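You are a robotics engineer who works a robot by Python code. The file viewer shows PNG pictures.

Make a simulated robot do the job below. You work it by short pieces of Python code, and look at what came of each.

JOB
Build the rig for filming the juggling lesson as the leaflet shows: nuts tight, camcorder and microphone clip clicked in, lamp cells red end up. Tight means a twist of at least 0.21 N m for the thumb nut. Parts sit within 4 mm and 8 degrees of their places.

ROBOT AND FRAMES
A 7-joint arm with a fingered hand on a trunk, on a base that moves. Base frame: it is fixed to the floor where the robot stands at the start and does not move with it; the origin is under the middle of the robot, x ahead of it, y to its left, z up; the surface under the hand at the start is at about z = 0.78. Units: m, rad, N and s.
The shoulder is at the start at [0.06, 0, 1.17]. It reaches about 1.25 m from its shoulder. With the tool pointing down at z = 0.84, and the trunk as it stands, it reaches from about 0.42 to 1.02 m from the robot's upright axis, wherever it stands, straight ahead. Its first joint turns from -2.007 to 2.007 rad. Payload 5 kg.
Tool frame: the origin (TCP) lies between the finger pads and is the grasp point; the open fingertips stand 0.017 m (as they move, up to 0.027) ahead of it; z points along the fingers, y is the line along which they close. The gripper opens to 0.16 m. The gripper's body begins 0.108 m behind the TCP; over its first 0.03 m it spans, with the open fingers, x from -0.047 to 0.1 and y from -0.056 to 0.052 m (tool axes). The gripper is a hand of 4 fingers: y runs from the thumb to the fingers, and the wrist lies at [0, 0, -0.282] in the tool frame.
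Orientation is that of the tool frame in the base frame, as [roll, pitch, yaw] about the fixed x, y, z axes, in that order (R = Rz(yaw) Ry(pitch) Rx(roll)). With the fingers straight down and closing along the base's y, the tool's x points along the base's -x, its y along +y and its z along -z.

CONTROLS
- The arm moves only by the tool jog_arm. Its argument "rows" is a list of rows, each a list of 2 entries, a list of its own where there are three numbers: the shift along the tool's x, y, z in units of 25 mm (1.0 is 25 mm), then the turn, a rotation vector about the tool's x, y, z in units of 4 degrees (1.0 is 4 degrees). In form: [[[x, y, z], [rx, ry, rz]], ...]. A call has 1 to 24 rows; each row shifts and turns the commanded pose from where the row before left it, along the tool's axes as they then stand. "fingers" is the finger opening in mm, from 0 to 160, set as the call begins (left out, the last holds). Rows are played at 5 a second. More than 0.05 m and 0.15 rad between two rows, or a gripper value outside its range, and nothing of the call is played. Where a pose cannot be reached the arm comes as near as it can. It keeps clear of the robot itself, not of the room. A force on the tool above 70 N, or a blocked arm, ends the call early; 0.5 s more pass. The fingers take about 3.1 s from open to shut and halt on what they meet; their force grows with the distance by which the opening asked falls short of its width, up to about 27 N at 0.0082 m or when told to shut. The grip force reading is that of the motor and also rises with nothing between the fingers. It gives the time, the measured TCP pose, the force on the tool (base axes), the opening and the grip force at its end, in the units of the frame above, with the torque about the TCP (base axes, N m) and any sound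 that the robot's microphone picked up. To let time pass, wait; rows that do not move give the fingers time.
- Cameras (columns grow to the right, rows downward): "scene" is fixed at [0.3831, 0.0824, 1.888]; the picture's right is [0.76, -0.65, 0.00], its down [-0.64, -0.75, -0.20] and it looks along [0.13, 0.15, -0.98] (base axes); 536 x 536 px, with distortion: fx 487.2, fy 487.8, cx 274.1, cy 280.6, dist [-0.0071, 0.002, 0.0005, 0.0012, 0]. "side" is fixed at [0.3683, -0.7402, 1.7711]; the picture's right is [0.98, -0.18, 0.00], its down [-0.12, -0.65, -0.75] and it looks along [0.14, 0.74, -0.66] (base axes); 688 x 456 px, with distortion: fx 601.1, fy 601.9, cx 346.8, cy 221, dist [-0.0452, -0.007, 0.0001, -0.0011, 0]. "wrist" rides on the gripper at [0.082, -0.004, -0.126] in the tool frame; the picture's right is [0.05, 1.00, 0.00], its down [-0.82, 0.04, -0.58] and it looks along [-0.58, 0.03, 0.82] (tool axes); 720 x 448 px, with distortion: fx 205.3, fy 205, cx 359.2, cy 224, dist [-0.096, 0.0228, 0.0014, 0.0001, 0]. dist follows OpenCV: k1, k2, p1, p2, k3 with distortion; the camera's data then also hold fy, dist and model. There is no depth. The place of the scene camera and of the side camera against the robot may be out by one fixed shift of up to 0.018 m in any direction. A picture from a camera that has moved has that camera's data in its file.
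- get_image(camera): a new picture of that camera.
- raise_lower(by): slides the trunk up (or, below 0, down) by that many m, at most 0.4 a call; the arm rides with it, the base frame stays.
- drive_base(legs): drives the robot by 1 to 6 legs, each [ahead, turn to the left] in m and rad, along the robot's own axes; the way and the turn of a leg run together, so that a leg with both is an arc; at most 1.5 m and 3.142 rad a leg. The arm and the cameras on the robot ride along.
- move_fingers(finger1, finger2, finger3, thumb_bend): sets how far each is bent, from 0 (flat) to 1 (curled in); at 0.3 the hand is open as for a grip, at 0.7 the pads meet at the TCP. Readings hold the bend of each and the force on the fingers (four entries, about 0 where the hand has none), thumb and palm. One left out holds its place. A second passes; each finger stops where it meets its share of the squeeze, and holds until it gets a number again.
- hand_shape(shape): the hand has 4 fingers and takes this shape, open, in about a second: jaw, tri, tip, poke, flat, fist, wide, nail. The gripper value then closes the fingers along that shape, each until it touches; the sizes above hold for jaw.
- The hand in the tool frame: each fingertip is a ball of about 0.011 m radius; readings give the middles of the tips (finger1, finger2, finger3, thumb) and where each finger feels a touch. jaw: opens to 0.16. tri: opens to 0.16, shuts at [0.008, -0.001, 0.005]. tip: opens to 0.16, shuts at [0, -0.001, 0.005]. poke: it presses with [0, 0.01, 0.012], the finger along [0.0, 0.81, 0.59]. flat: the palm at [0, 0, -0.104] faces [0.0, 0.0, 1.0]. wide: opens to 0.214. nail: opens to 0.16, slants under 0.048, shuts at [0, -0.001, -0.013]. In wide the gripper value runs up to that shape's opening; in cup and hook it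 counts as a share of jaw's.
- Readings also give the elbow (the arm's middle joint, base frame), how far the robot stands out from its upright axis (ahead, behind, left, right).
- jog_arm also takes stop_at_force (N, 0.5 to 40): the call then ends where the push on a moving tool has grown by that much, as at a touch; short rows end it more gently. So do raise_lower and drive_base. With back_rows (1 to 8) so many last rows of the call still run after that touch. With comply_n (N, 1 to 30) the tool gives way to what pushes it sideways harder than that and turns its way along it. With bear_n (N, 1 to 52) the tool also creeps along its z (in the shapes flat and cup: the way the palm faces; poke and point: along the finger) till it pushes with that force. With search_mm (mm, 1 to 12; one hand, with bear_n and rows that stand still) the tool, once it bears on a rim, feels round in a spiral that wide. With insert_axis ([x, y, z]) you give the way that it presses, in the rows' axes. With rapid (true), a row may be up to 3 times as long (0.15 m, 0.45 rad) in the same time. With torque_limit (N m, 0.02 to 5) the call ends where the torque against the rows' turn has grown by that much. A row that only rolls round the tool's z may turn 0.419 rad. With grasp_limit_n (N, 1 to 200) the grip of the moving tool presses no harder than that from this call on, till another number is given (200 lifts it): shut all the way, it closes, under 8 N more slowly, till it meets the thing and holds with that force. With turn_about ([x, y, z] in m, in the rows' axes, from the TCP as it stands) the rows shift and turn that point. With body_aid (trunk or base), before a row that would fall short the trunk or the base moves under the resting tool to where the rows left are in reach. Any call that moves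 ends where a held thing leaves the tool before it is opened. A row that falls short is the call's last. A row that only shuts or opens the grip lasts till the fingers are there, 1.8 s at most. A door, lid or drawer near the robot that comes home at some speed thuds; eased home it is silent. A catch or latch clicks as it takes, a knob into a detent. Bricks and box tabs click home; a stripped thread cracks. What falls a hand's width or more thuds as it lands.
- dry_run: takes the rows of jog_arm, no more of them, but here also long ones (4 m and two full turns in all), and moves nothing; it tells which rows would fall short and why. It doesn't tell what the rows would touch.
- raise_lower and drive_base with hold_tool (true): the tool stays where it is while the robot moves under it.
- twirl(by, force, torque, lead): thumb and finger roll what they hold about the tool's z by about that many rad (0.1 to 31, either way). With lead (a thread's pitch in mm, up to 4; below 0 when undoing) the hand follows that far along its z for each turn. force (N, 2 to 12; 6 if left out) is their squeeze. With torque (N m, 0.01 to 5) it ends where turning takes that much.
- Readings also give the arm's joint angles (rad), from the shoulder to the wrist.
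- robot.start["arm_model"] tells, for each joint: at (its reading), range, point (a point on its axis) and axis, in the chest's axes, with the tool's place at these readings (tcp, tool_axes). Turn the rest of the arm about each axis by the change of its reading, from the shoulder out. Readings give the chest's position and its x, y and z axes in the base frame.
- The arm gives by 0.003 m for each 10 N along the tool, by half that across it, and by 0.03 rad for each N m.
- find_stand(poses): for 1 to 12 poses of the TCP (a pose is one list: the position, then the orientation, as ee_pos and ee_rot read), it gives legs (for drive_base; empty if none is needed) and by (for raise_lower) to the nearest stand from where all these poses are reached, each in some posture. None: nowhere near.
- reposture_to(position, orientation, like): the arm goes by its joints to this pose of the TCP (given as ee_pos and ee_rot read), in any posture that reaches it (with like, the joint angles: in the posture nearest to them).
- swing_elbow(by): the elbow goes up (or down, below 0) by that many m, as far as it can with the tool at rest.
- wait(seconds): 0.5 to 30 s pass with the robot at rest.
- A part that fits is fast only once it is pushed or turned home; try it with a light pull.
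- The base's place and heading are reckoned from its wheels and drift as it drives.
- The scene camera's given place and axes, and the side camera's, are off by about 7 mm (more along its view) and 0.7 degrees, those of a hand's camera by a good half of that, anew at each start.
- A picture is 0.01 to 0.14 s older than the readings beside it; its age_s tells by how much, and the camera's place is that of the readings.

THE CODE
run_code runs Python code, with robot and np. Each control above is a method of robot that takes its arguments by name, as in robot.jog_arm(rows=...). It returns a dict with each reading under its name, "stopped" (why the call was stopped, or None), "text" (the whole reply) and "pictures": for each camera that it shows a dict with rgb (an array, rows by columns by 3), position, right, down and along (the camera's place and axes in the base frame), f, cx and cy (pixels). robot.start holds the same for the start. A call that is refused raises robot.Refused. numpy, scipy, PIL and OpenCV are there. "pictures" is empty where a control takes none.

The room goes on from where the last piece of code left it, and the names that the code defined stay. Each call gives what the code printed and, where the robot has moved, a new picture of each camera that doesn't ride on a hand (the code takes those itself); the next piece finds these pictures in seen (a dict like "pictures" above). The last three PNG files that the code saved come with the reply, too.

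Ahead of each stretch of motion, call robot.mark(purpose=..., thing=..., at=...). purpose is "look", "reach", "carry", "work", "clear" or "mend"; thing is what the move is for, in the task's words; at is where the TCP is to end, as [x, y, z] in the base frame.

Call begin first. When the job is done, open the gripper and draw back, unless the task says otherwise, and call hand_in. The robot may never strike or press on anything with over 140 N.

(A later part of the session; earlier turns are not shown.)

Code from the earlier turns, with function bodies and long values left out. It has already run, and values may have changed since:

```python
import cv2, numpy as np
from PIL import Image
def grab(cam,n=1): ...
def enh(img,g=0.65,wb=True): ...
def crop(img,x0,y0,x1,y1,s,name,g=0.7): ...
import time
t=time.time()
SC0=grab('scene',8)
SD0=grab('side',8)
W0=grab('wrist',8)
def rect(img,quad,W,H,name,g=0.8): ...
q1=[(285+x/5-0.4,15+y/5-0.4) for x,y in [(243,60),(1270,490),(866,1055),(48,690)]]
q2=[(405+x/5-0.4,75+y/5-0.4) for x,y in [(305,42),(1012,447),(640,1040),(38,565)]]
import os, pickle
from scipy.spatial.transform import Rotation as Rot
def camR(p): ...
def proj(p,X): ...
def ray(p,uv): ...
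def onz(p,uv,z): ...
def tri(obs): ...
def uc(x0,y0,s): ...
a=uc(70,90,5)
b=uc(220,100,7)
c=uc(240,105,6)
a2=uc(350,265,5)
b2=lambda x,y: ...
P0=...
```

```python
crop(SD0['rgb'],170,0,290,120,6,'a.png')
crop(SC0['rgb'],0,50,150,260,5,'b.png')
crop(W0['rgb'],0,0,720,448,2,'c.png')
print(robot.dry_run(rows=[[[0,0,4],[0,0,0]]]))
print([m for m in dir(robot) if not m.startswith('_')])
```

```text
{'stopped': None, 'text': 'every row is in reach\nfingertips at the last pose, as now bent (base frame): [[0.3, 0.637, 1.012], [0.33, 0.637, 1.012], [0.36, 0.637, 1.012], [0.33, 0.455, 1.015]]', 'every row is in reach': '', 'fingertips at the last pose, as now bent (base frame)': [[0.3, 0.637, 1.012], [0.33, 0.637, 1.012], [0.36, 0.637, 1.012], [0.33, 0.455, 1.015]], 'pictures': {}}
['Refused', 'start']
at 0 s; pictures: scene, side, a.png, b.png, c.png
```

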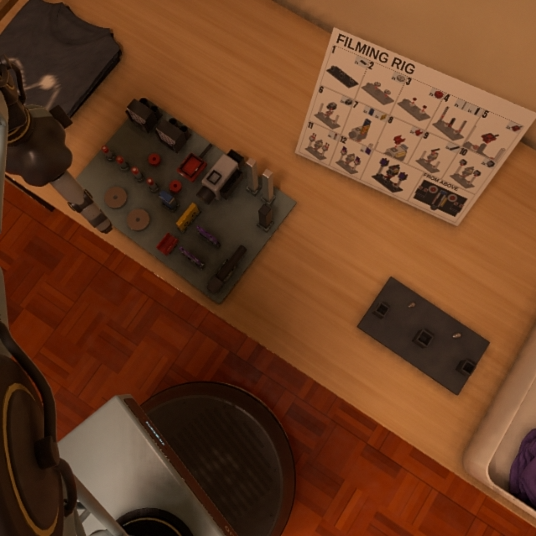

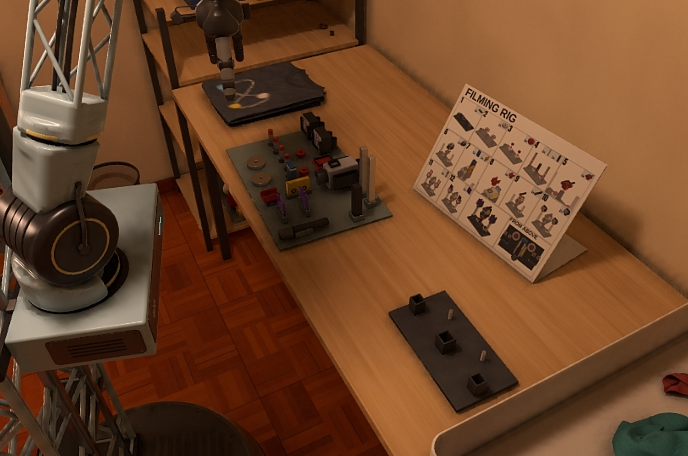

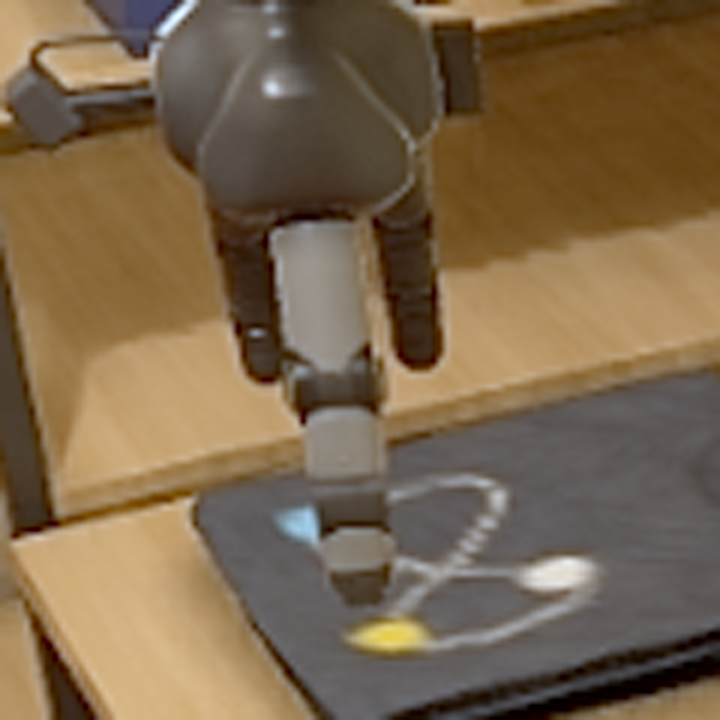

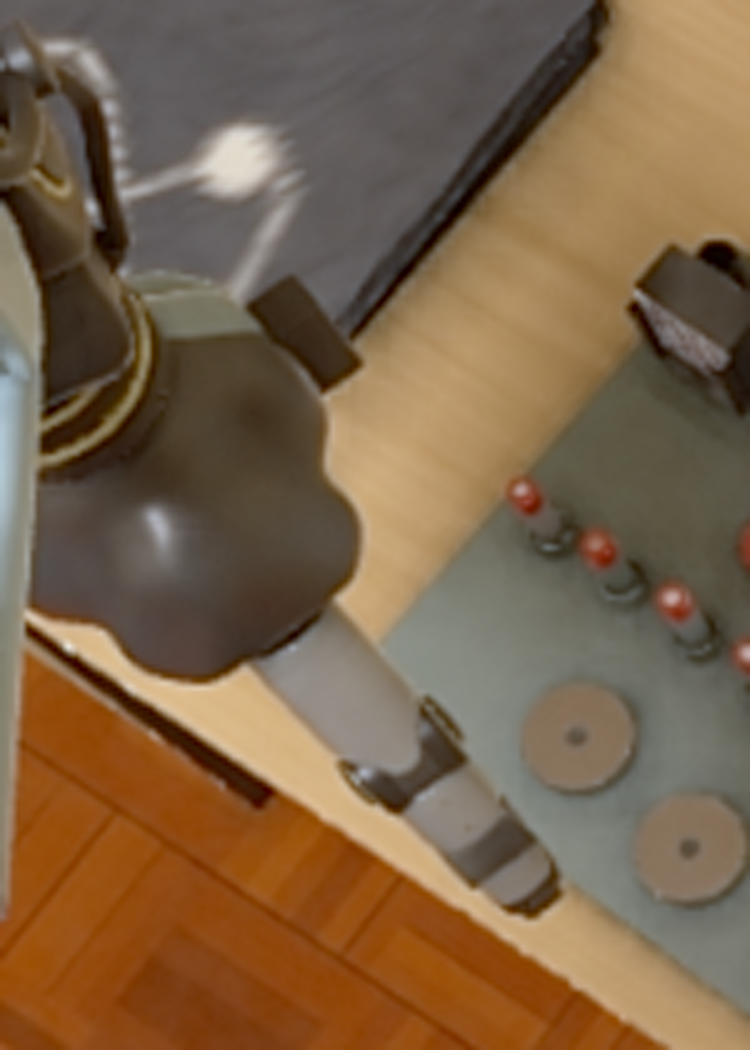

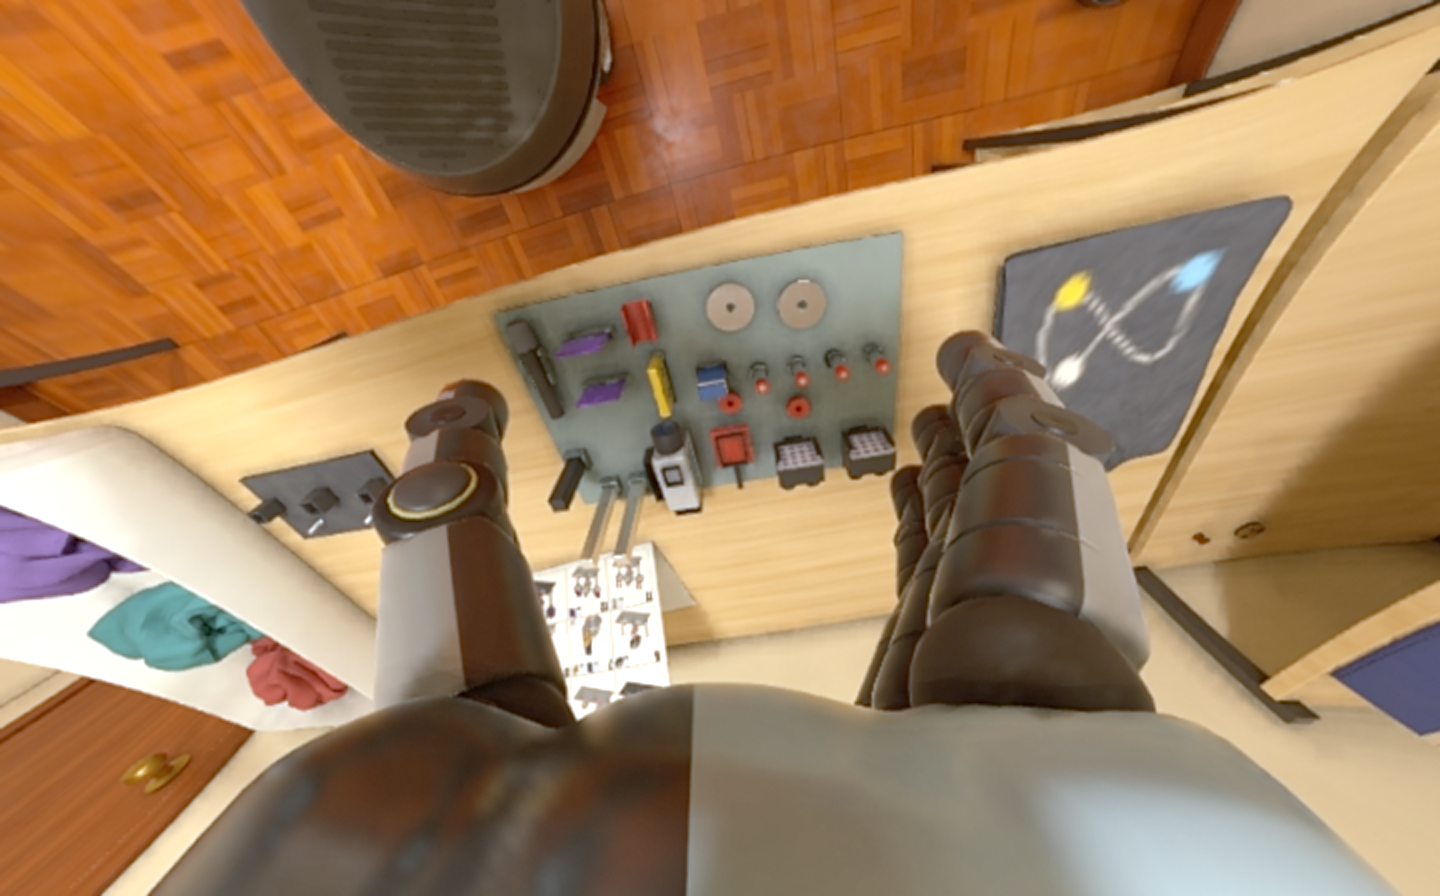

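```python
D0=np.diag([-1.,1,-1])
def Rdown(psi): return Rot.from_euler('z',psi,degrees=True).as_matrix()@D0
def Rof(r): return Rot.from_euler('xyz',r['ee_rot']).as_matrix()
def psi_of(R): return np.degrees(np.arctan2(-R[0,1],R[1,1]))
class S: pass
st=S(); st.r=robot.start; st.p=np.array(robot.start['ee_pos']); st.R=Rdown(0); st.log=[]
def brief(r):
    R=Rof(r); s=f"t={r['time_s']} pos={np.array(r['ee_pos'])} psi={psi_of(R):.2f} tilt={np.round(np.degrees(R[:2,2]),2)} F={r['contact_force']} T={r['wrist_torque']} gap={r['finger_gap']} grip={r['grip_force']} ff={r['finger forces']} stop={r['stopped']}"
    known=set(robot.start.keys())
    ex=[l for l in r['text'].split('\n') if l.split(':')[0] not in known]
    return s+(' || '+' | '.join(ex) if ex else '')
def upd(r,show=True):
    st.r=r; st.log.append({k:v for k,v in r.items() if k!='pictures'})
    if show: print(brief(r))
    return r
def resync():
    st.p=np.array(st.r['ee_pos']); 
def rows_for(poses):
    p,R=st.p,st.R; rows=[]
    for q,Q in poses:
        rows.append([list(map(float,R.T@(q-p)/0.025)),list(map(float,Rot.from_matrix(R.T@Q).as_rotvec()/np.radians(4)))]); p,R=q,Q
    return rows
def plan(wps,R1=None,v=0.044,w=0.135,acc=0.014,rad=0.06,turn=(0,1),vend=None):
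    pts=[st.p.copy()]+[np.array(x,float) for x in wps]
    R0=st.R; R1=R0 if R1 is None else R1
    dense=[pts[0]]
    for i in range(1,len(pts)-1):
        a,b,c=pts[i-1],pts[i],pts[i+1]; la,lb=np.linalg.norm(b-a),np.linalg.norm(c-b)
        if la<1e-6 or lb<1e-6: continue
        ra=min(rad,la*0.5); rb=min(rad,lb*0.5)
        s,e=b+(a-b)/la*ra,b+(c-b)/lb*rb
        for t in np.linspace(0,1,20): dense.append((1-t)**2*s+2*t*(1-t)*b+t*t*e)
    dense.append(pts[-1]); dense=np.array(dense)
    L=np.r_[0,np.cumsum(np.linalg.norm(np.diff(dense,axis=0),axis=1))]
    rv=Rot.from_matrix(R0.T@R1).as_rotvec(); ang=np.linalg.norm(rv)
    for n in range(1,200):
        k=np.arange(n); prof=np.minimum(np.minimum((k+1)*acc,(n-k)*(vend or acc)),v)
        if prof.sum()<L[-1]: continue
        f=np.cumsum(prof)/prof.sum()
        g=np.clip((f-turn[0])/(turn[1]-turn[0]),0,1)
        if np.max(np.diff(np.r_[0,g]))*ang<=w: break
    return [(np.array([np.interp(x*L[-1],L,dense[:,j]) for j in range(3)]),R0@Rot.from_rotvec(rv*y).as_matrix()) for x,y in zip(f,g)]
def play(poses,show=True,**kw):
    for i in range(0,len(poses),24):
        ch=poses[i:i+24]
        r=robot.jog_arm(rows=rows_for(ch),**kw); upd(r,show and (i+24>=len(poses) or r['stopped']))
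        if r['stopped'] or 'bear_n' in kw or 'comply_n' in kw:
            resync()
            if r['stopped']: return r
            st.R=ch[-1][1]
        else: st.p,st.R=ch[-1]
    return r
def go(wps,psi=None,R=None,pk={},**kw):
    if psi is not None: R=Rdown(psi)
    return play(plan(wps,R,**pk),**kw)
def hold(n=1,**kw): return play([(st.p,st.R)]*n,**kw)
V={}
def snap(name,n=3,cam='wrist'):
    p=grab(cam,n); p['rd']={k:v for k,v in st.r.items() if k!='pictures'}; p['cmd']=(st.p.copy(),st.R.copy()); p['cam']=cam; V[name]=p
    pickle.dump(p,open(f'v_{name}.pkl','wb')); return p
for nm,p,cam in(('sc0',SC0,'scene'),('sd0',SD0,'side'),('w0',W0,'wrist')):
    p['rd']={k:v for k,v in robot.start.items() if k!='pictures'}; p['cam']=cam; p['cmd']=(st.p.copy(),st.R.copy()); V[nm]=p
robot.mark(purpose='reach',thing='first weight disc',at=[0.368,0.639,0.81])
go([[0.352,0.600,0.975]],psi=-12)
print(st.p, st.r['joint angles'], st.r['chest position'], st.r['robot x, y, heading'])
snap('w1',5)
crop(V['w1']['rgb'],130,40,560,350,3.5,'a.png')
```

```text
t=2.0 pos=[0.3527 0.6002 0.9752] psi=-11.84 tilt=[ 0.25 -0.2 ] F=[0.6, -0.4, 0.4] T=[0.01, -0.02, 0.0] gap=0.1598 grip=0.0 ff=[0.0, 0.0, 0.1, 0.1, 0.0, 0.0] stop=None || joints allow a turn about the tool's z of: [3.84, -3.665]
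[0.352 0.6   0.975] [-0.826, 0.63, 0.394, 1.778, -0.328, 0.799, 0.021] [0.0002, -0.0003, 1.1702] [-0.0029, 0.0, 0.002]
at 2 s; pictures: scene, side, a.png
```

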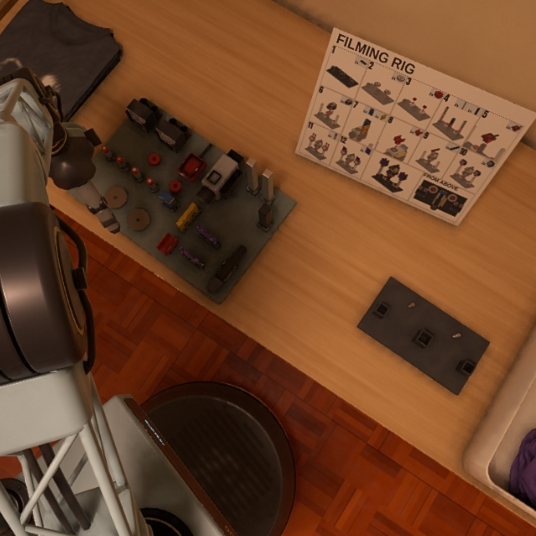

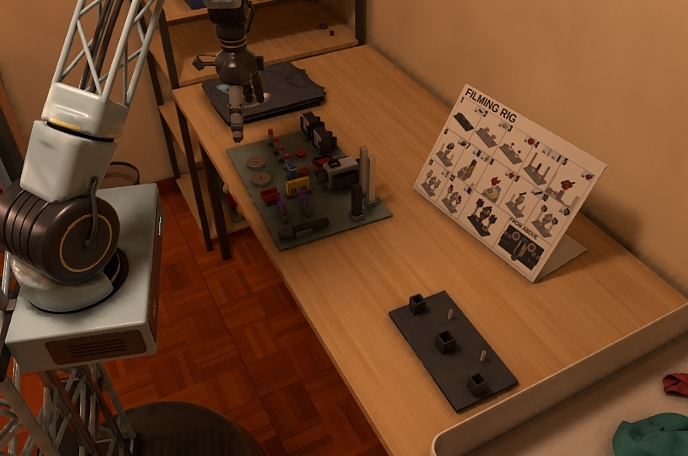

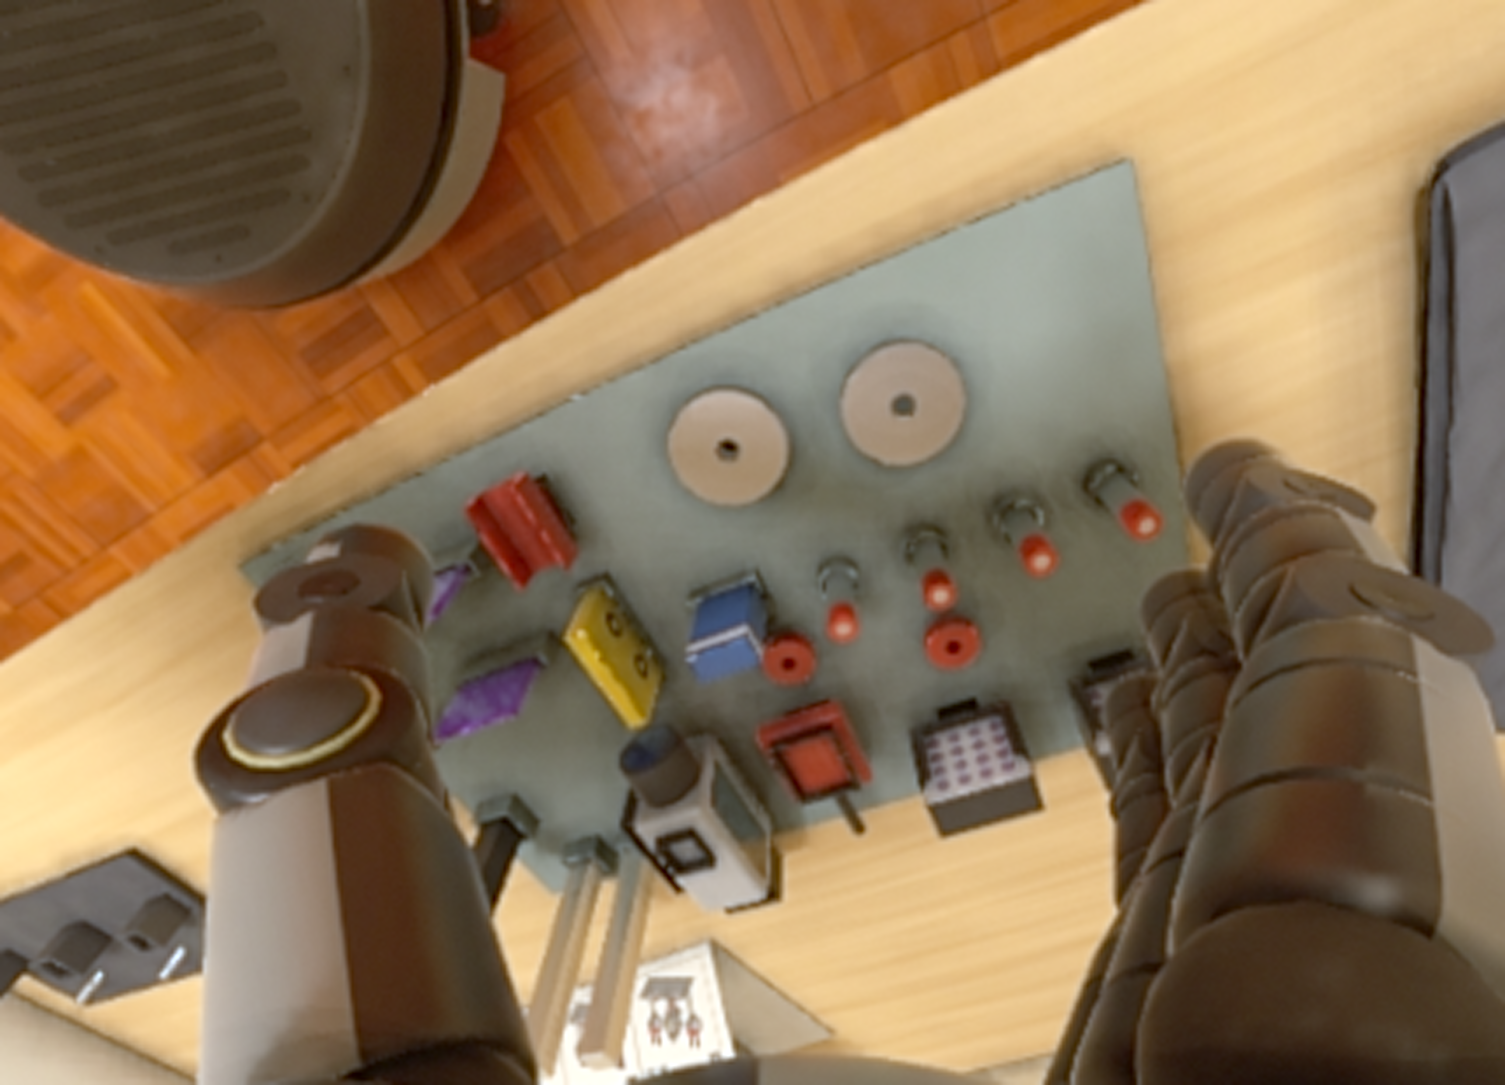

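```python
r=upd(robot.hand_shape(shape='tip')); print(r['fingertips'], r['bend'])
snap('w1b',3)
go([[0.364,0.634,0.885]],psi=-22,fingers=80)
print(st.p, st.r['fingertips'], st.r['bend'])
snap('w2',5)
crop(V['w2']['rgb'],100,0,620,380,3,'a.png')
snap('sd2',4,'side'); snap('sc2',4,'scene')
crop(V['sd2']['rgb'],180,40,340,200,6,'b.png')
```

```text
t=3.0 pos=[0.3528 0.6002 0.9753] psi=-11.84 tilt=[ 0.25 -0.2 ] F=[-0.3, -0.3, -0.5] T=[-0.02, 0.0, 0.07] gap=0.1598 grip=0.0 ff=[0.0, 0.0, 0.0, 0.1, 0.1, 0.0] stop=None
[[0.0305, 0.1195, -0.0108], [-0.0002, 0.0899, 0.0059], [-0.0303, 0.1199, -0.0114], [0.0001, -0.093, 0.0036]] [0.04, 0.3, 0.05, 0.27]
t=5.2 pos=[0.3639 0.6327 0.8849] psi=-21.81 tilt=[0.09 0.06] F=[-0.4, -0.1, 0.3] T=[0.03, 0.0, -0.05] gap=0.0813 grip=0.0 ff=[0.0, 0.0, 0.1, 0.0, 0.1, 0.1] stop=None || joints allow a turn about the tool's z of: [3.665, -3.665]
[0.364 0.634 0.885] [[0.0306, 0.1218, -0.0134], [-0.0006, 0.0502, 0.0071], [-0.0298, 0.1218, -0.012], [0.0002, -0.0554, 0.0044]] [0.03, 0.5, 0.03, 0.49]
at 5 s; pictures: scene, side, a.png, b.png
```

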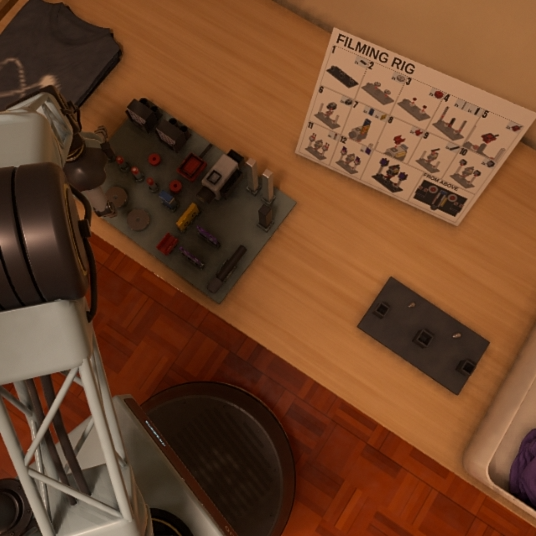

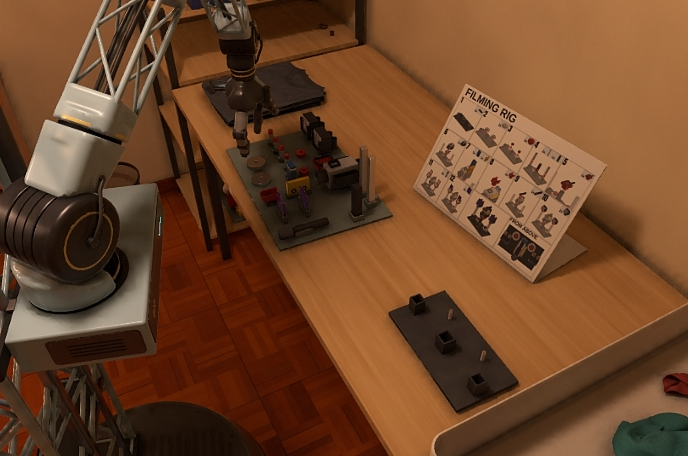

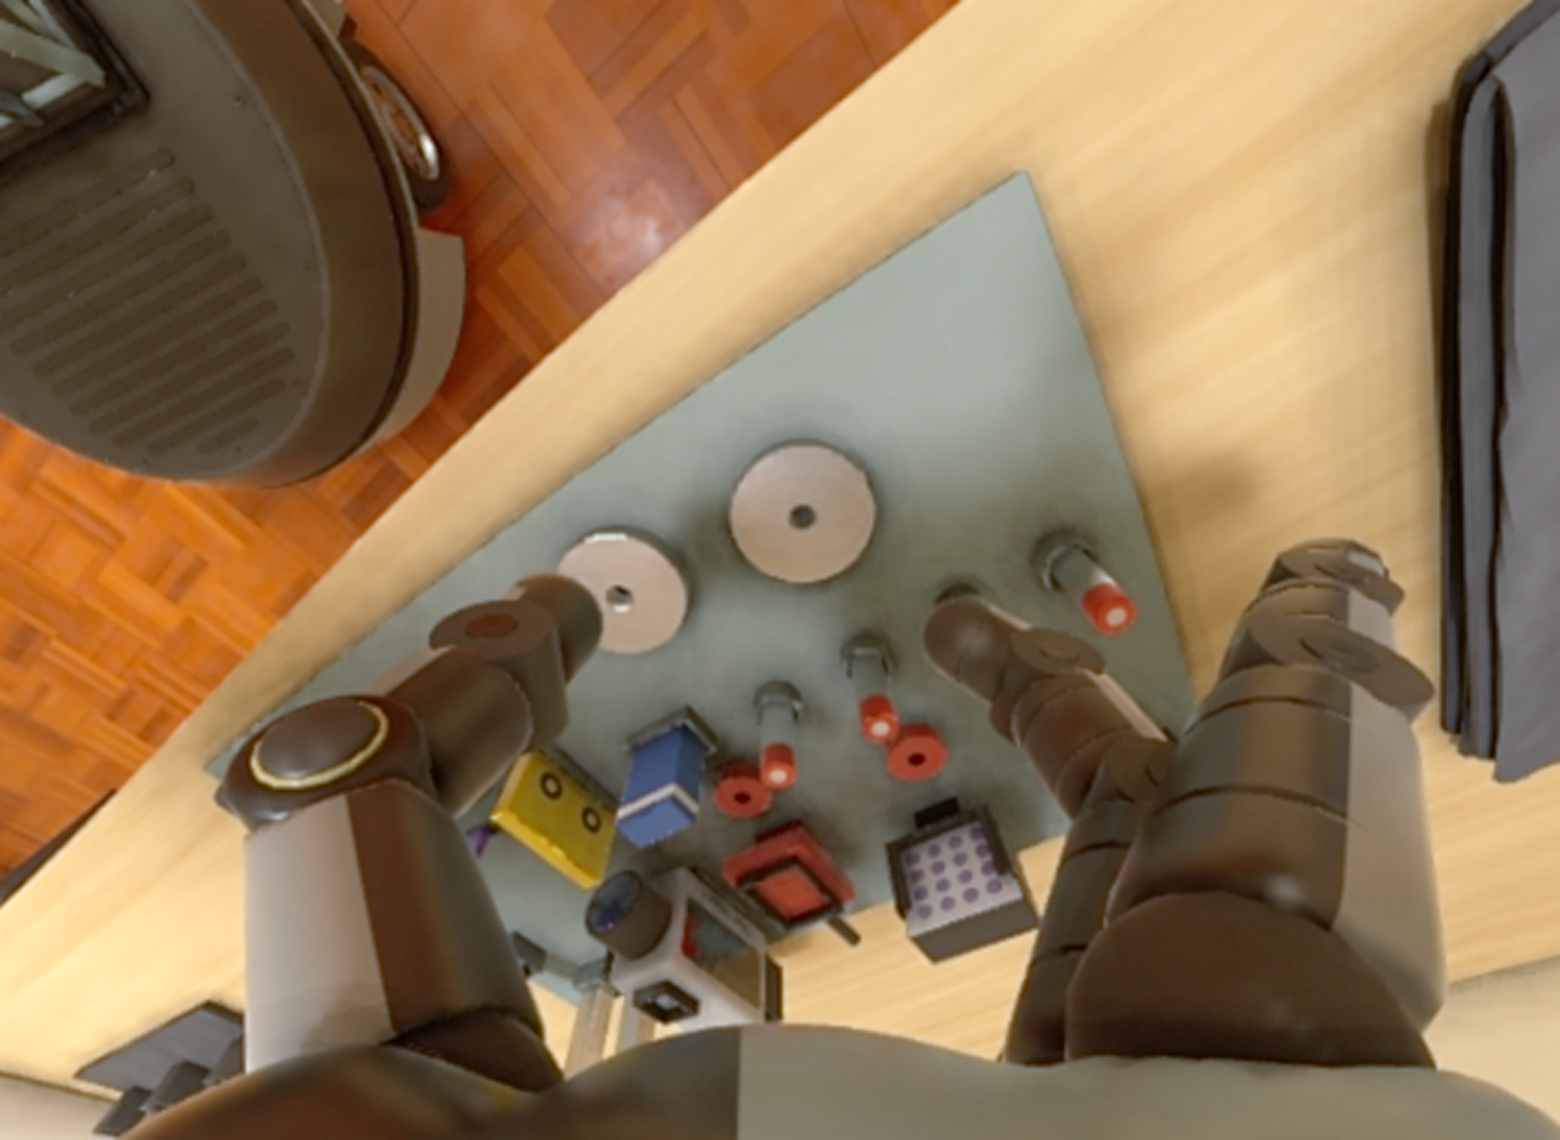

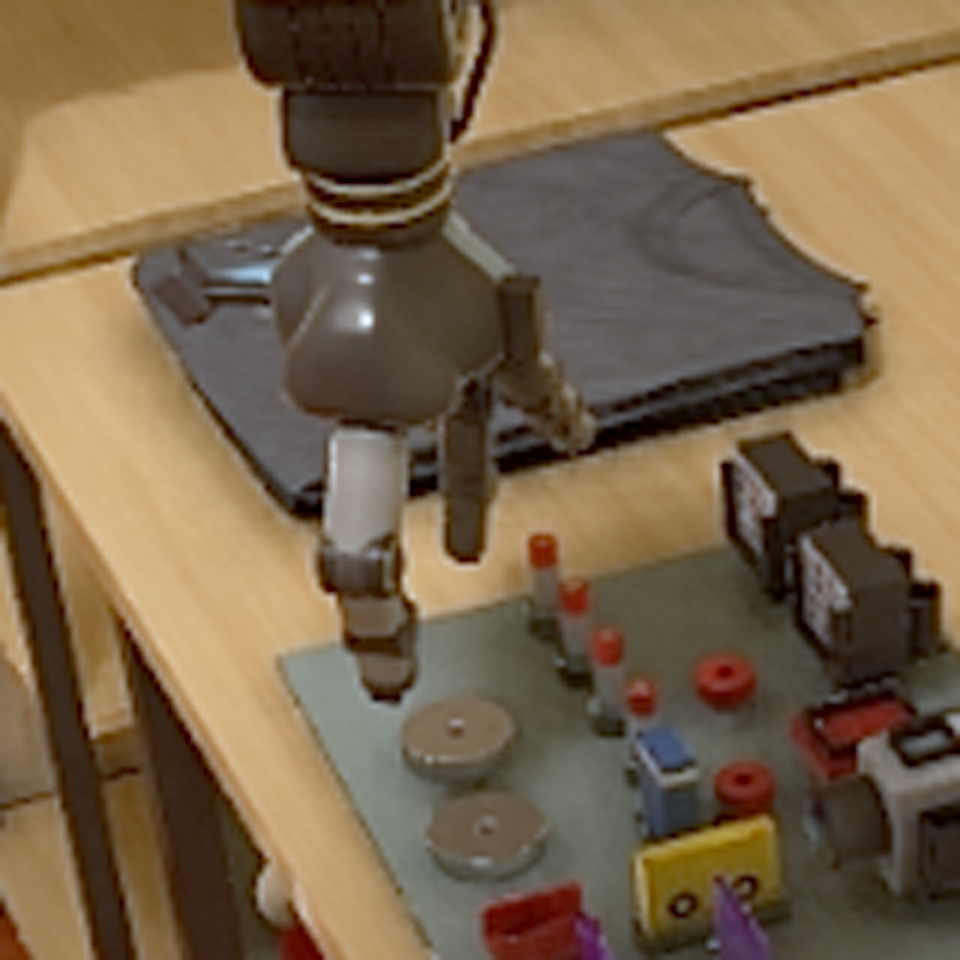

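```python
for k in('w0','w1','w1b','w2'):
    p=V[k]; R=Rof(p['rd']); t=np.array(p['rd']['ee_pos'])
    print(k,R.T@(p['position']-t), np.degrees(Rot.from_matrix(R.T@camR(p)).as_rotvec()), p['rd']['chest position'])
am=robot.start['arm_model']
def fk(r):
    q=np.array(r['joint angles'])-np.array(am['at']); R=np.eye(3); t=np.zeros(3); pts=[]
    for a,pt,d in zip(am['axis'],am['point'],q):
        a=np.array(a)/np.linalg.norm(a); pt=np.array(pt); Ri=Rot.from_rotvec(a*d).as_matrix()
        pts.append(R@pt+t)
        t=t+R@(pt-Ri@pt); R=R@Ri
    C=np.array(r['chest axes']).T; c=np.array(r['chest position'])
    return C@(R@np.array(am['tcp'])+t)+c, C@R@np.array(am['tool_axes']).T
for k in('w0','w1','w1b','w2'):
    t,R=fk(V[k]['rd']); print(k,t,V[k]['rd']['ee_pos'],V[k]['cmd'][0],np.degrees(R[:2,2]),psi_of(R))
print(st.r['text'])
try:
    import numba; print('numba')
except Exception as e: print(e)
print(cv2.__version__)
```

```text
w0 [ 0.0805 -0.003  -0.1252] [-28.2854 -26.864   84.1503] [0.0001, -0.0003, 1.1702]
w1 [ 0.0825 -0.0029 -0.1254] [-28.296  -26.7524  84.0327] [0.0002, -0.0003, 1.1702]
w1b [ 0.0825 -0.003  -0.1254] [-28.324  -26.7323  84.0348] [0.0002, -0.0002, 1.1702]
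w2 [ 0.0813 -0.0037 -0.124 ] [-28.1163 -26.6316  83.9507] [0.0002, -0.0003, 1.1702]
w0 [0.3299 0.5457 1.1195] [0.3296, 0.5471, 1.119] [0.3296 0.5471 1.119 ] [ 0.0461 -0.0392] 0.04961363046547479
w1 [0.3521 0.5989 0.9759] [0.3527, 0.6002, 0.9752] [0.352 0.6   0.975] [ 0.2451 -0.1437] -11.951087519922183
w1b [0.3522 0.5993 0.9758] [0.3528, 0.6002, 0.9753] [0.352 0.6   0.975] [ 0.25   -0.0874] -11.950820988418178
w2 [0.3636 0.6326 0.885 ] [0.3639, 0.6327, 0.8849] [0.364 0.634 0.885] [0.0258 0.1799] -21.739096089363656
time_s: 5.2
ee_pos: [0.3639, 0.6327, 0.8849]
ee_rot: [3.14, 0.001, 2.761]
contact_force: [-0.4, -0.1, 0.3]
wrist_torque: [0.03, 0.0, -0.05]
finger_gap: 0.0813
grip_force: 0.0
shape: tip
bend: [0.03, 0.5, 0.03, 0.49]
finger forces: [0.0, 0.0, 0.1, 0.0, 0.1, 0.1]
fingertips: [[0.0306, 0.1218, -0.0134], [-0.0006, 0.0502, 0.0071], [-0.0298, 0.1218, -0.012], [0.0002, -0.0554, 0.0044]]
joint angles: [-0.906, 0.794, 0.304, 1.693, -0.335, 0.703, 0.19]
elbow: [0.2872, 0.3112, 1.493]
joints allow a turn about the tool's z of: [3.665, -3.665]
trunk travel left (down, up): [-0.525, 0.465]
robot x, y, heading: [-0.0029, 0.0, 0.002]
stands out: [0.453, 0.31, 0.776, 0.35]
chest position: [0.0002, -0.0003, 1.1702]
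chest axes: [[1.0, 0.0, -0.0001], [0.0, 1.0, -0.0003], [0.0001, 0.0003, 1.0]]
No module named 'numba'
4.12.0
at 5 s; pictures: none, as the robot has not moved
```

```python
def ortho(p,z,x0,x1,y0,y1,res,img=None,interp=cv2.INTER_CUBIC):
    xs=np.arange(x1,x0,-res); ys=np.arange(y1,y0,-res)
    X=np.stack(np.broadcast_arrays(xs[:,None],ys[None,:],z),-1)
    c=(X-p['position'])@(p['R'] if 'R' in p else camR(p))
    uv=proj(p,X).astype(np.float32)
    ok=(c[...,2]>0.02)&(np.hypot(c[...,0],c[...,1])<2.3*c[...,2])
    uv[~ok]=-10
    o=cv2.remap((p['rgb'] if img is None else img).astype(np.float32),uv[...,0],uv[...,1],interp,borderValue=0)
    return o,X,uv
ims=[enh(ortho(V[k],0.796,0.15,0.95,0.0,1.1,0.0016)[0].clip(0,255)) for k in('w0','w1','w2','sc0')]
Image.fromarray(np.vstack([np.hstack(ims[:2]),np.hstack(ims[2:])])).save('a.png')
```

```text
at 5 s; pictures: a.png
```

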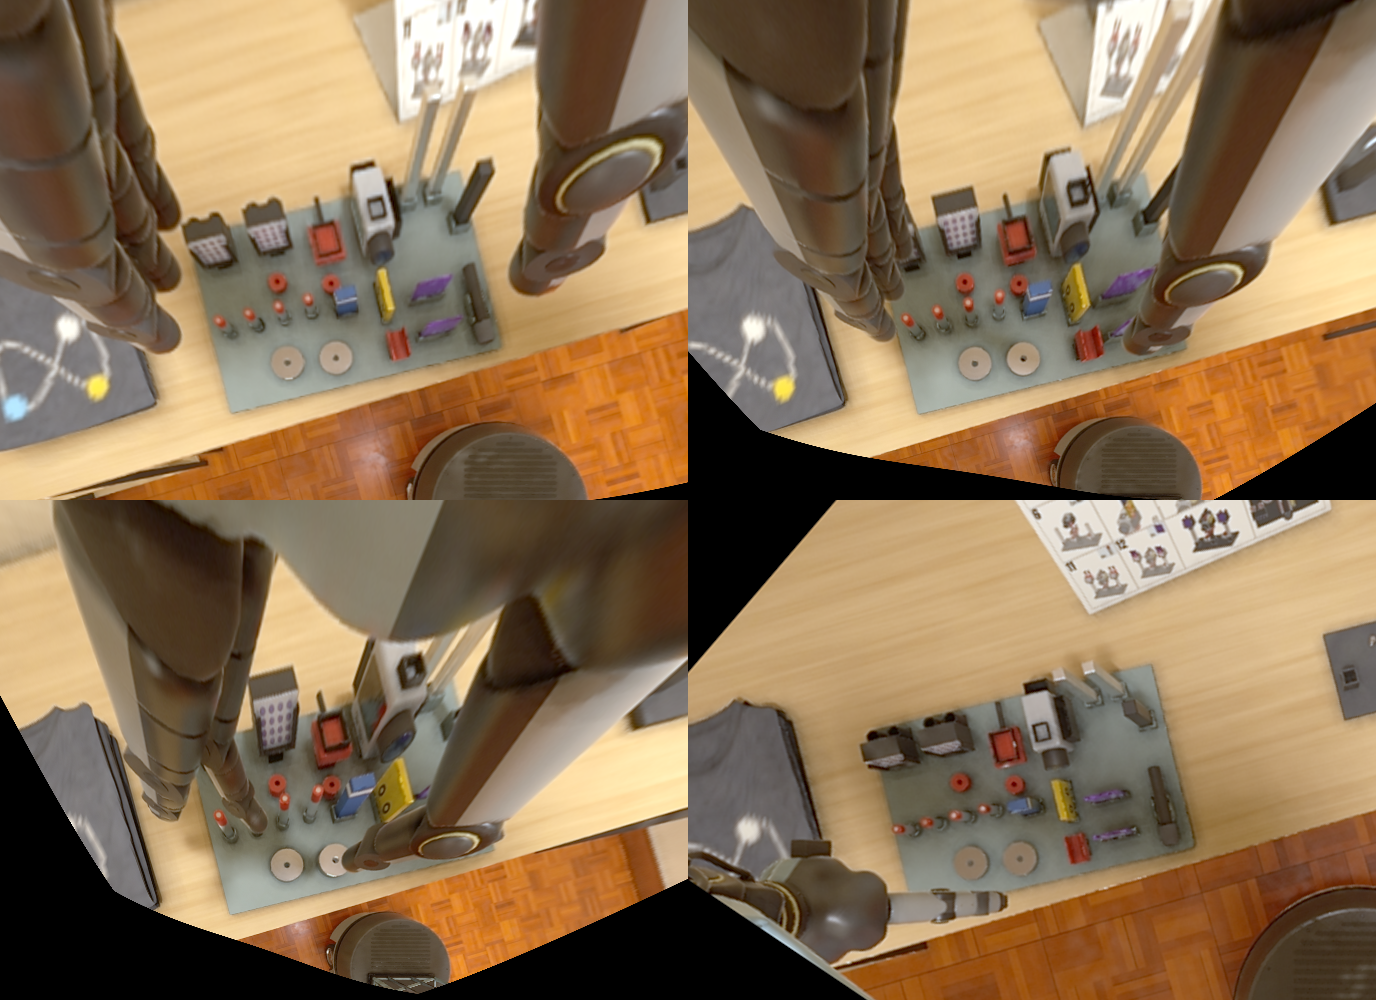

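```python
from scipy.ndimage import map_coordinates, gaussian_filter
def rv2R(v): return cv2.Rodrigues(np.asarray(v,float))[0]
ws=[V[k] for k in('w0','w1','w2')]
MT=np.array([0.0817,-0.0036,-0.1255]); MR=Rot.from_matrix([Rof(p['rd']).T@camR(p) for p in ws]).mean().as_matrix()
def toolprior(p):
    r=p['rd']; R1=Rof(r); t1=np.array(r['ee_pos']); t3,R3=fk(r)
    R2=camR(p)@MR.T; R=Rot.from_matrix([R1,R2,R3]).mean().as_matrix(); t2=p['position']-R@MT
    return (t1+t2+t3)/3,R
PAR={'m':np.zeros(6),'scene':np.zeros(6),'side':np.zeros(6)}   # mm, mrad
PRI={'m':(np.zeros(6),np.array([4,4,4,7,7,7.])),'scene':(np.zeros(6),np.array([15,15,15,12,12,12.])),'side':(np.zeros(6),np.array([15,15,15,12,12,12.]))}
def addpar(k,v,s=None):
    PAR[k]=np.array(v,float); 
    PRI[k]=(np.array(v,float),np.ones(len(v))*np.array(1e3 if s is None else s,float))
def tool(k,P=None):
    P=P or PAR; p=V[k]
    if 'tp' not in p: p['tp']=toolprior(p)
    if 'v_'+k not in PAR: addpar('v_'+k,np.zeros(6),[.5,.5,.5,1.3,1.3,1.3])
    d=P.get('v_'+k,PAR['v_'+k]); t,R=p['tp']; return t+d[:3]*1e-3, rv2R(d[3:]*1e-3)@R
def cam(k,P=None):
    P=P or PAR; p=V[k]; q={a:p[a] for a in('f','fy','cx','cy','dist','rgb')}
    if p['cam']=='wrist':
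        t,R=tool(k,P); m=P['m']; q['position']=t+R@(MT+m[:3]*1e-3); q['R']=R@rv2R(m[3:]*1e-3)@MR
    else:
        p0=V['sc0' if p['cam']=='scene' else 'sd0']
        if 'R0' not in p0: p0['R0']=camR(p0)
        d=P[p['cam']]; q['position']=p0['position']+d[:3]*1e-3; q['R']=rv2R(d[3:]*1e-3)@p0['R0']
    return q
def camdeps(k): 
    if V[k]['cam']=='wrist': tool(k); return ['m','v_'+k]
    return [V[k]['cam']]
RES={}  # name -> (deps, fn)
def solve(free=None,res=None,it=8,c=1.5,verbose=True):
    res=RES if res is None else res
    keys=sorted({d for deps,f in res.values() for d in deps if free is None or d in free})
    off=np.cumsum([0]+[len(PAR[k]) for k in keys]); ix={k:off[i] for i,k in enumerate(keys)}; N=off[-1]
    for n in range(it):
        H=np.zeros((N,N)); g=np.zeros(N); cost=0;cnt=0
        for k in keys:
            m,s=PRI[k]; sl=slice(ix[k],ix[k]+len(m)); H[sl,sl]+=np.diag(1/s**2); g[sl]+=(PAR[k]-m)/s**2
        for nm,(deps,f) in res.items():
            dd=[d for d in dict.fromkeys(deps) if d in ix]
            if not dd: continue
            r,wt=f(PAR); J=[];cols=[]
            if len(r)==0: continue
            for d in dd:
                for j in range(len(PAR[d])):
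                    PAR[d][j]+=1e-3; J.append((f(PAR)[0]-r)/1e-3); PAR[d][j]-=1e-3; cols.append(ix[d]+j)
            J=np.array(J).T; w=wt/(1+(r/c)**2)
            H[np.ix_(cols,cols)]+=J.T@(J*w[:,None]); g[cols]+=J.T@(w*r); cost+=np.sum(np.minimum(r*r,9)); cnt+=len(r)
        dx=-np.linalg.solve(H,g)
        for k in keys: PAR[k]+=dx[ix[k]:ix[k]+len(PAR[k])]
        if np.abs(dx).max()<0.01: break
    C=np.sqrt(np.diag(np.linalg.inv(H))); solve.sd={k:C[ix[k]:ix[k]+len(PAR[k])] for k in keys}
    if verbose: print('rms(sig)',round(np.sqrt(cost/max(cnt,1)),2),cnt)
def handmask(k):
    p=V[k]
    if 'mask' in p: return p['mask']
    m=np.ones(p['rgb'].shape[:2],np.uint8)
    if p['cam']=='wrist':
        m[335:]=0; q=dict(p); q['position']=MT; q['R']=MR
        for i,tip in enumerate(p['rd']['fingertips']):
            tip=np.array(tip); kn=np.array([tip[0],0.045 if i<3 else -0.045,-0.115]); s=1 if i<3 else -1
            d=np.linalg.norm(tip-kn); b=np.sqrt(max(0.148**2-d*d,0))/2
            for bb in (0.3,1.0):
              mid=(tip+kn)/2+np.array([0,s*b*bb,0])
              for a_,b_ in((tip,mid),(mid,kn)):
                for t in np.linspace(0,1,10):
                    X=a_+(b_-a_)*t; uv=proj(q,X); cz=((X-MT)@MR)[2]; rr=205*(0.0135 if (a_ is tip and t<.15) else 0.019)/max(cz,0.04)
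                    cv2.circle(m,(int(uv[0]),int(uv[1])),int(rr)+2,0,-1)
    p['mask']=m; return m
def lin(p):
    if 'lin' not in p: p['lin']=gaussian_filter(p['rgb'].astype(np.float32),(0.5,0.5,0))
    return p['lin']
def samp(img,uv):
    sh=uv.shape[:-1]; u=uv.reshape(-1,1,2).astype(np.float32)
    return np.stack([map_coordinates(img[...,c],[u[:,0,1],u[:,0,0]],order=3 if False else 1,mode='nearest') for c in range(3)],-1).reshape(*sh,3)
def edges(k,fn,rng=3,thr=4,usemask=True,pol=0):
    q=cam(k); X,T=fn(PAR); uv=proj(q,X); t=proj(q,X+T*1e-4)-uv; t/=np.linalg.norm(t,axis=1,keepdims=True)+1e-12; n=np.stack([-t[:,1],t[:,0]],1)
    s=np.arange(-rng-1,rng+1.01,0.1); img=lin(V[k]); Hh,Ww=img.shape[:2]
    I=sum(samp(img,uv[:,None]+n[:,None]*s[None,:,None]+t[:,None]*o) for o in(-.7,0,.7))/3
    I=gaussian_filter(I,(0,5,0),mode='nearest'); dI=np.gradient(I,0.1,axis=1); G=np.linalg.norm(dI,axis=2)
    if pol: G=G*(np.sign(dI.sum(2))==pol)
    Gs=G*np.exp(-(s/(1.6*rng))**2); Gs[:,:10]=0; Gs[:,-10:]=0; j=Gs.argmax(1)
    ar=np.arange(len(j))
    for _ in range(12):
        j=np.clip(j+np.sign(G[ar,np.minimum(j+1,len(s)-1)]-G[ar,j]).clip(0,1).astype(int)-np.sign(G[ar,np.maximum(j-1,0)]-G[ar,j]).clip(0,1).astype(int),1,len(s)-2)
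    e=uv+n*s[j][:,None]; cc=(X-q['position'])@q['R']
    ok=(G[ar,j]>thr)&(np.abs(s[j])<rng)&(uv[:,0]>5)&(uv[:,0]<Ww-5)&(uv[:,1]>5)&(uv[:,1]<Hh-5)&(cc[:,2]>0.03)&(np.hypot(cc[:,0],cc[:,1])<2.2*cc[:,2])
    if usemask: ok&=handmask(k)[np.clip(uv[:,1].astype(int),0,Hh-1),np.clip(uv[:,0].astype(int),0,Ww-1)]>0
    return ok,e,n
def edgeres(k,fn,deps,sig=0.3,neff=12,**kw):
    ok,e,n=edges(k,fn,**kw); e=e[ok]; n=n[ok]; w=np.ones(ok.sum())*min(1,neff/max(ok.sum(),1))
    def f(P): return np.sum((proj(cam(k,P),fn(P)[0][ok])-e)*n,1)/sig, w
    return (deps+camdeps(k),f)
def Rz(deg): c,s=np.cos(np.radians(deg)),np.sin(np.radians(deg)); return np.array([[c,-s,0],[s,c,0],[0,0,1]])
def circ(x,y,z,r,n=40,a0=0,a1=360):
    a=np.radians(np.linspace(a0,a1,n,endpoint=False)); return np.stack([x+r*np.cos(a),y+r*np.sin(a),z+0*a],1)*1e-3,np.stack([-np.sin(a),np.cos(a),0*a],1)
def seg(A,B,n=8,m=0.15):
    A=np.array(A,float);B=np.array(B,float); t=np.linspace(m,1-m,n)[:,None]; return (A+(B-A)*t)*1e-3,np.tile((B-A)/np.linalg.norm(B-A),(n,1))
def cat(L): return np.vstack([l[0] for l in L]),np.vstack([l[1] for l in L])
def rectc(x,y,z,yaw,a,b,n=8,m=0.15,sides=(0,1,2,3)):
    C=np.array([[a,-b,0],[a,b,0],[-a,b,0],[-a,-b,0]])/2@Rz(yaw).T+[x,y,z]   # sides: 0 back(+u),1 left(+v),2 front(-u),3 right(-v)
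    return cat([seg(C[i],C[(i+1)%4],n,m) for i in sides])
def planematch(ka,kb,z,valid,half=7,srch=5,nmax=120,thr=0.85):
    A,B=cam(ka),cam(kb); ga=lin(V[ka]).sum(2); Hh,Ww=ga.shape
    uv=np.stack(np.meshgrid(np.arange(Ww),np.arange(Hh)),-1).astype(float)[::1,::1]
    if 'rays' not in V[ka]:
        q=dict(A); q['R']=np.eye(3); V[ka]['rays']=ray(q,uv).astype(np.float32)
    r=V[ka]['rays']@A['R'].T; t=(z-A['position'][2])/np.minimum(r[...,2],-1e-3); X=A['position']+r*t[...,None]
    ub=proj(B,X).astype(np.float32); cb=(X-B['position'])@B['R']
    gb=cv2.remap(lin(V[kb]).sum(2),ub[...,0],ub[...,1],cv2.INTER_CUBIC)
    mb=cv2.remap(handmask(kb),ub[...,0],ub[...,1],cv2.INTER_NEAREST)
    m=(mb>0)&(handmask(ka)>0)&valid(X)&(r[...,2]<-0.3)&(cb[...,2]>0.03)&(np.hypot(cb[...,0],cb[...,1])<2*cb[...,2])
    m=cv2.erode(m.astype(np.uint8),np.ones((2*half+3,2*half+3),np.uint8),borderValue=0); w=half+srch+1; m[:w]=0;m[-w:]=0;m[:,:w]=0;m[:,-w:]=0
    c=cv2.goodFeaturesToTrack(ga,nmax,0.02,9,mask=m,blockSize=9); out=[]
    if c is None: return np.zeros((0,4))
    for x,y in c[:,0].astype(int):
        T=ga[y-half:y+half+1,x-half:x+half+1]; Sx=gb[y-half-srch:y+half+srch+1,x-half-srch:x+half+srch+1]
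        N=cv2.matchTemplate(Sx,T,cv2.TM_CCOEFF_NORMED); j,i=np.unravel_index(N.argmax(),N.shape)
        if N[j,i]<thr or min(i,j)<1 or max(i,j)>2*srch-1: continue
        gx=(N[j,i+1]-N[j,i-1])/2; gy=(N[j+1,i]-N[j-1,i])/2; Hs=np.array([[N[j,i+1]+N[j,i-1]-2*N[j,i],(N[j+1,i+1]+N[j-1,i-1]-N[j+1,i-1]-N[j-1,i+1])/4],[0,N[j+1,i]+N[j-1,i]-2*N[j,i]]]); Hs[1,0]=Hs[0,1]
        if np.linalg.eigvalsh(Hs).max()>-0.02: continue
        d=-np.linalg.solve(Hs,[gx,gy])
        if np.abs(d).max()>1: continue
        out.append([x,y,*proj(B,onz(A,np.array([x+i-srch+d[0],y+j-srch+d[1]]),z))])
    return np.array(out).reshape(-1,4)
def planeres(ka,kb,M,zkey,sig=0.3,neff=25):
    q=dict(cam(ka)); q['R']=np.eye(3); r0=ray(q,M[:,:2]); w=np.ones(2*len(M))*min(1,neff/max(len(M),1))
    def f(P):
        A=cam(ka,P); r=r0@A['R'].T; X=A['position']+r*((P[zkey][0]*1e-3-A['position'][2])/r[:,2])[:,None]
        return ((proj(cam(kb,P),X)-M[:,2:])/sig).ravel(),w
    return ([zkey]+camdeps(ka)+camdeps(kb),f)
def ptres(name,obs,sig=0.5):
    if name not in PAR: addpar(name,tri([(cam(k),uv) for k,uv in obs])[0]*1e3)
    for k,uv in obs:
        RES[f'pt_{name}_{k}']=([name]+camdeps(k),lambda P,k=k,uv=np.array(uv):((proj(cam(k,P),P[name]*1e-3)-uv)/sig,np.ones(2)))
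c1=uc(130,40,3.5); c2=uc(100,0,3)
nm={id(SC0):'sc0',id(SD0):'sd0',id(W0):'w0'}
OB={k:[(nm[id(p)],uv) for p,uv in o] for k,o in P0.items()}
OB['disc1']+=[('w1',c1(903,404)),('w2',c2(802,516))]; OB['disc2']+=[('w1',c1(728,448)),('w2',c2(619,597))]
OB['nut1']+=[('w1',c1(953,647)),('w2',c2(917,759))]; OB['nut2']+=[('w1',c1(789,663)),('w2',c2(741,797))]
OB['matFL']+=[('w1',c1(1131,157)),('w2',c2(1026,171))]; OB['matFR']+=[('w1',c1(238,566)),('w2',c2(203,769))]
OB['cell1']+=[('w1',c1(1143,523)),('w2',c2(1114,616))]; OB['cell4']+=[('w1',c1(842,626)),('w2',c2(778,773))]
OB['shoe']+=[('w1',c1(686,853)),('w2',c2(668,1002))]; OB['pole1']+=[('w1',c1(601,1058))]
OB['pFL']+=[('w1',c1(133,849)),('w2',c2(210,1001))]; OB['pFR']+=[('w0',uc(0,0,2)(241,479)),('w2',c2(77,1076))]; OB['pBR']+=[('w0',uc(0,0,2)(302,537))]
for k,o in OB.items(): ptres('p_'+k,o,0.7)
solve()
for k in PAR: print(k,PAR[k].round(1),solve.sd.get(k,np.zeros(1)).round(1))
```

```text
rms(sig) 0.35 156
m [-1.9  1.4 -1.6 -3.6  3.  -2.2] [3.1 3.  3.8 4.3 4.2 5. ]
scene [  0.7   4.4 -15.1  -0.6  -2.8   6.8] [8.  7.4 6.2 5.9 7.5 5.1]
side [-2.6 -1.2 -6.1 -1.   5.5 -6.9] [9.  9.2 9.4 5.7 7.  5.2]
v_w0 [ 0.   0.1  0.2 -0.3 -0.2  0.3] [0.5 0.5 0.5 1.2 1.2 1.2]
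v_w1 [-0.1  0.  -0.1  0.3  0.4  0. ] [0.4 0.4 0.4 1.2 1.2 1.2]
v_w2 [ 0.1 -0.1 -0.   0.1 -0.2 -0.3] [0.5 0.5 0.5 1.2 1.3 1.1]
p_disc1 [369.3 643.2 797.4] [3.  3.  4.8]
p_disc2 [377.2 565.5 797.7] [2.9 3.1 4.5]
p_nut1 [496.9 659.  801.9] [3.1 3.  4.7]
p_nut2 [493.8 573.2 802.1] [3.  3.  4.6]
p_matFR [399.  292.9 784.5] [3.3 3.6 4.5]
p_matBR [689.5 364.8 783.5] [3.7 3.7 5.3]
p_matFL [289.5 740.2 782.8] [3.1 3.3 5.9]
p_pole1 [632.3 453.9 934.5] [3.3 3.3 4.4]
p_pole2 [642.  412.  935.1] [3.5 4.1 5.5]
p_col [596.5 371.6 885.7] [3.4 3.4 4.8]
p_shoe [566.3 507.8 859.7] [3.1 3.1 4.4]
p_cell1 [421.2 736.  835.1] [3.1 3.1 4.8]
p_cell4 [453.3 605.2 834.9] [3.  3.  4.4]
p_pFL [603.5  56.4 784.2] [4.  4.5 5. ]
p_pBL [736.5  90.  791.2] [4.4 4.7 6.1]
p_pBR [ 802.8 -161.1  789.6] [5.2 5.6 6. ]
p_pFR [ 669.8 -195.8  787.5] [4.9 5.5 5.7]
p_sockL [662.   49.5 823.6] [4.2 4.6 5.8]
p_sockC [689.6 -55.2 821.6] [4.6 5.  5.9]
p_sockR [ 717.9 -159.9  823.7] [5.  5.5 6.1]
p_studL [723.   13.5 815.9] [4.5 4.8 5.9]
p_studR [753.1 -99.2 816. ] [4.9 5.3 6.1]
at 5 s; pictures: none, as the robot has not moved
```

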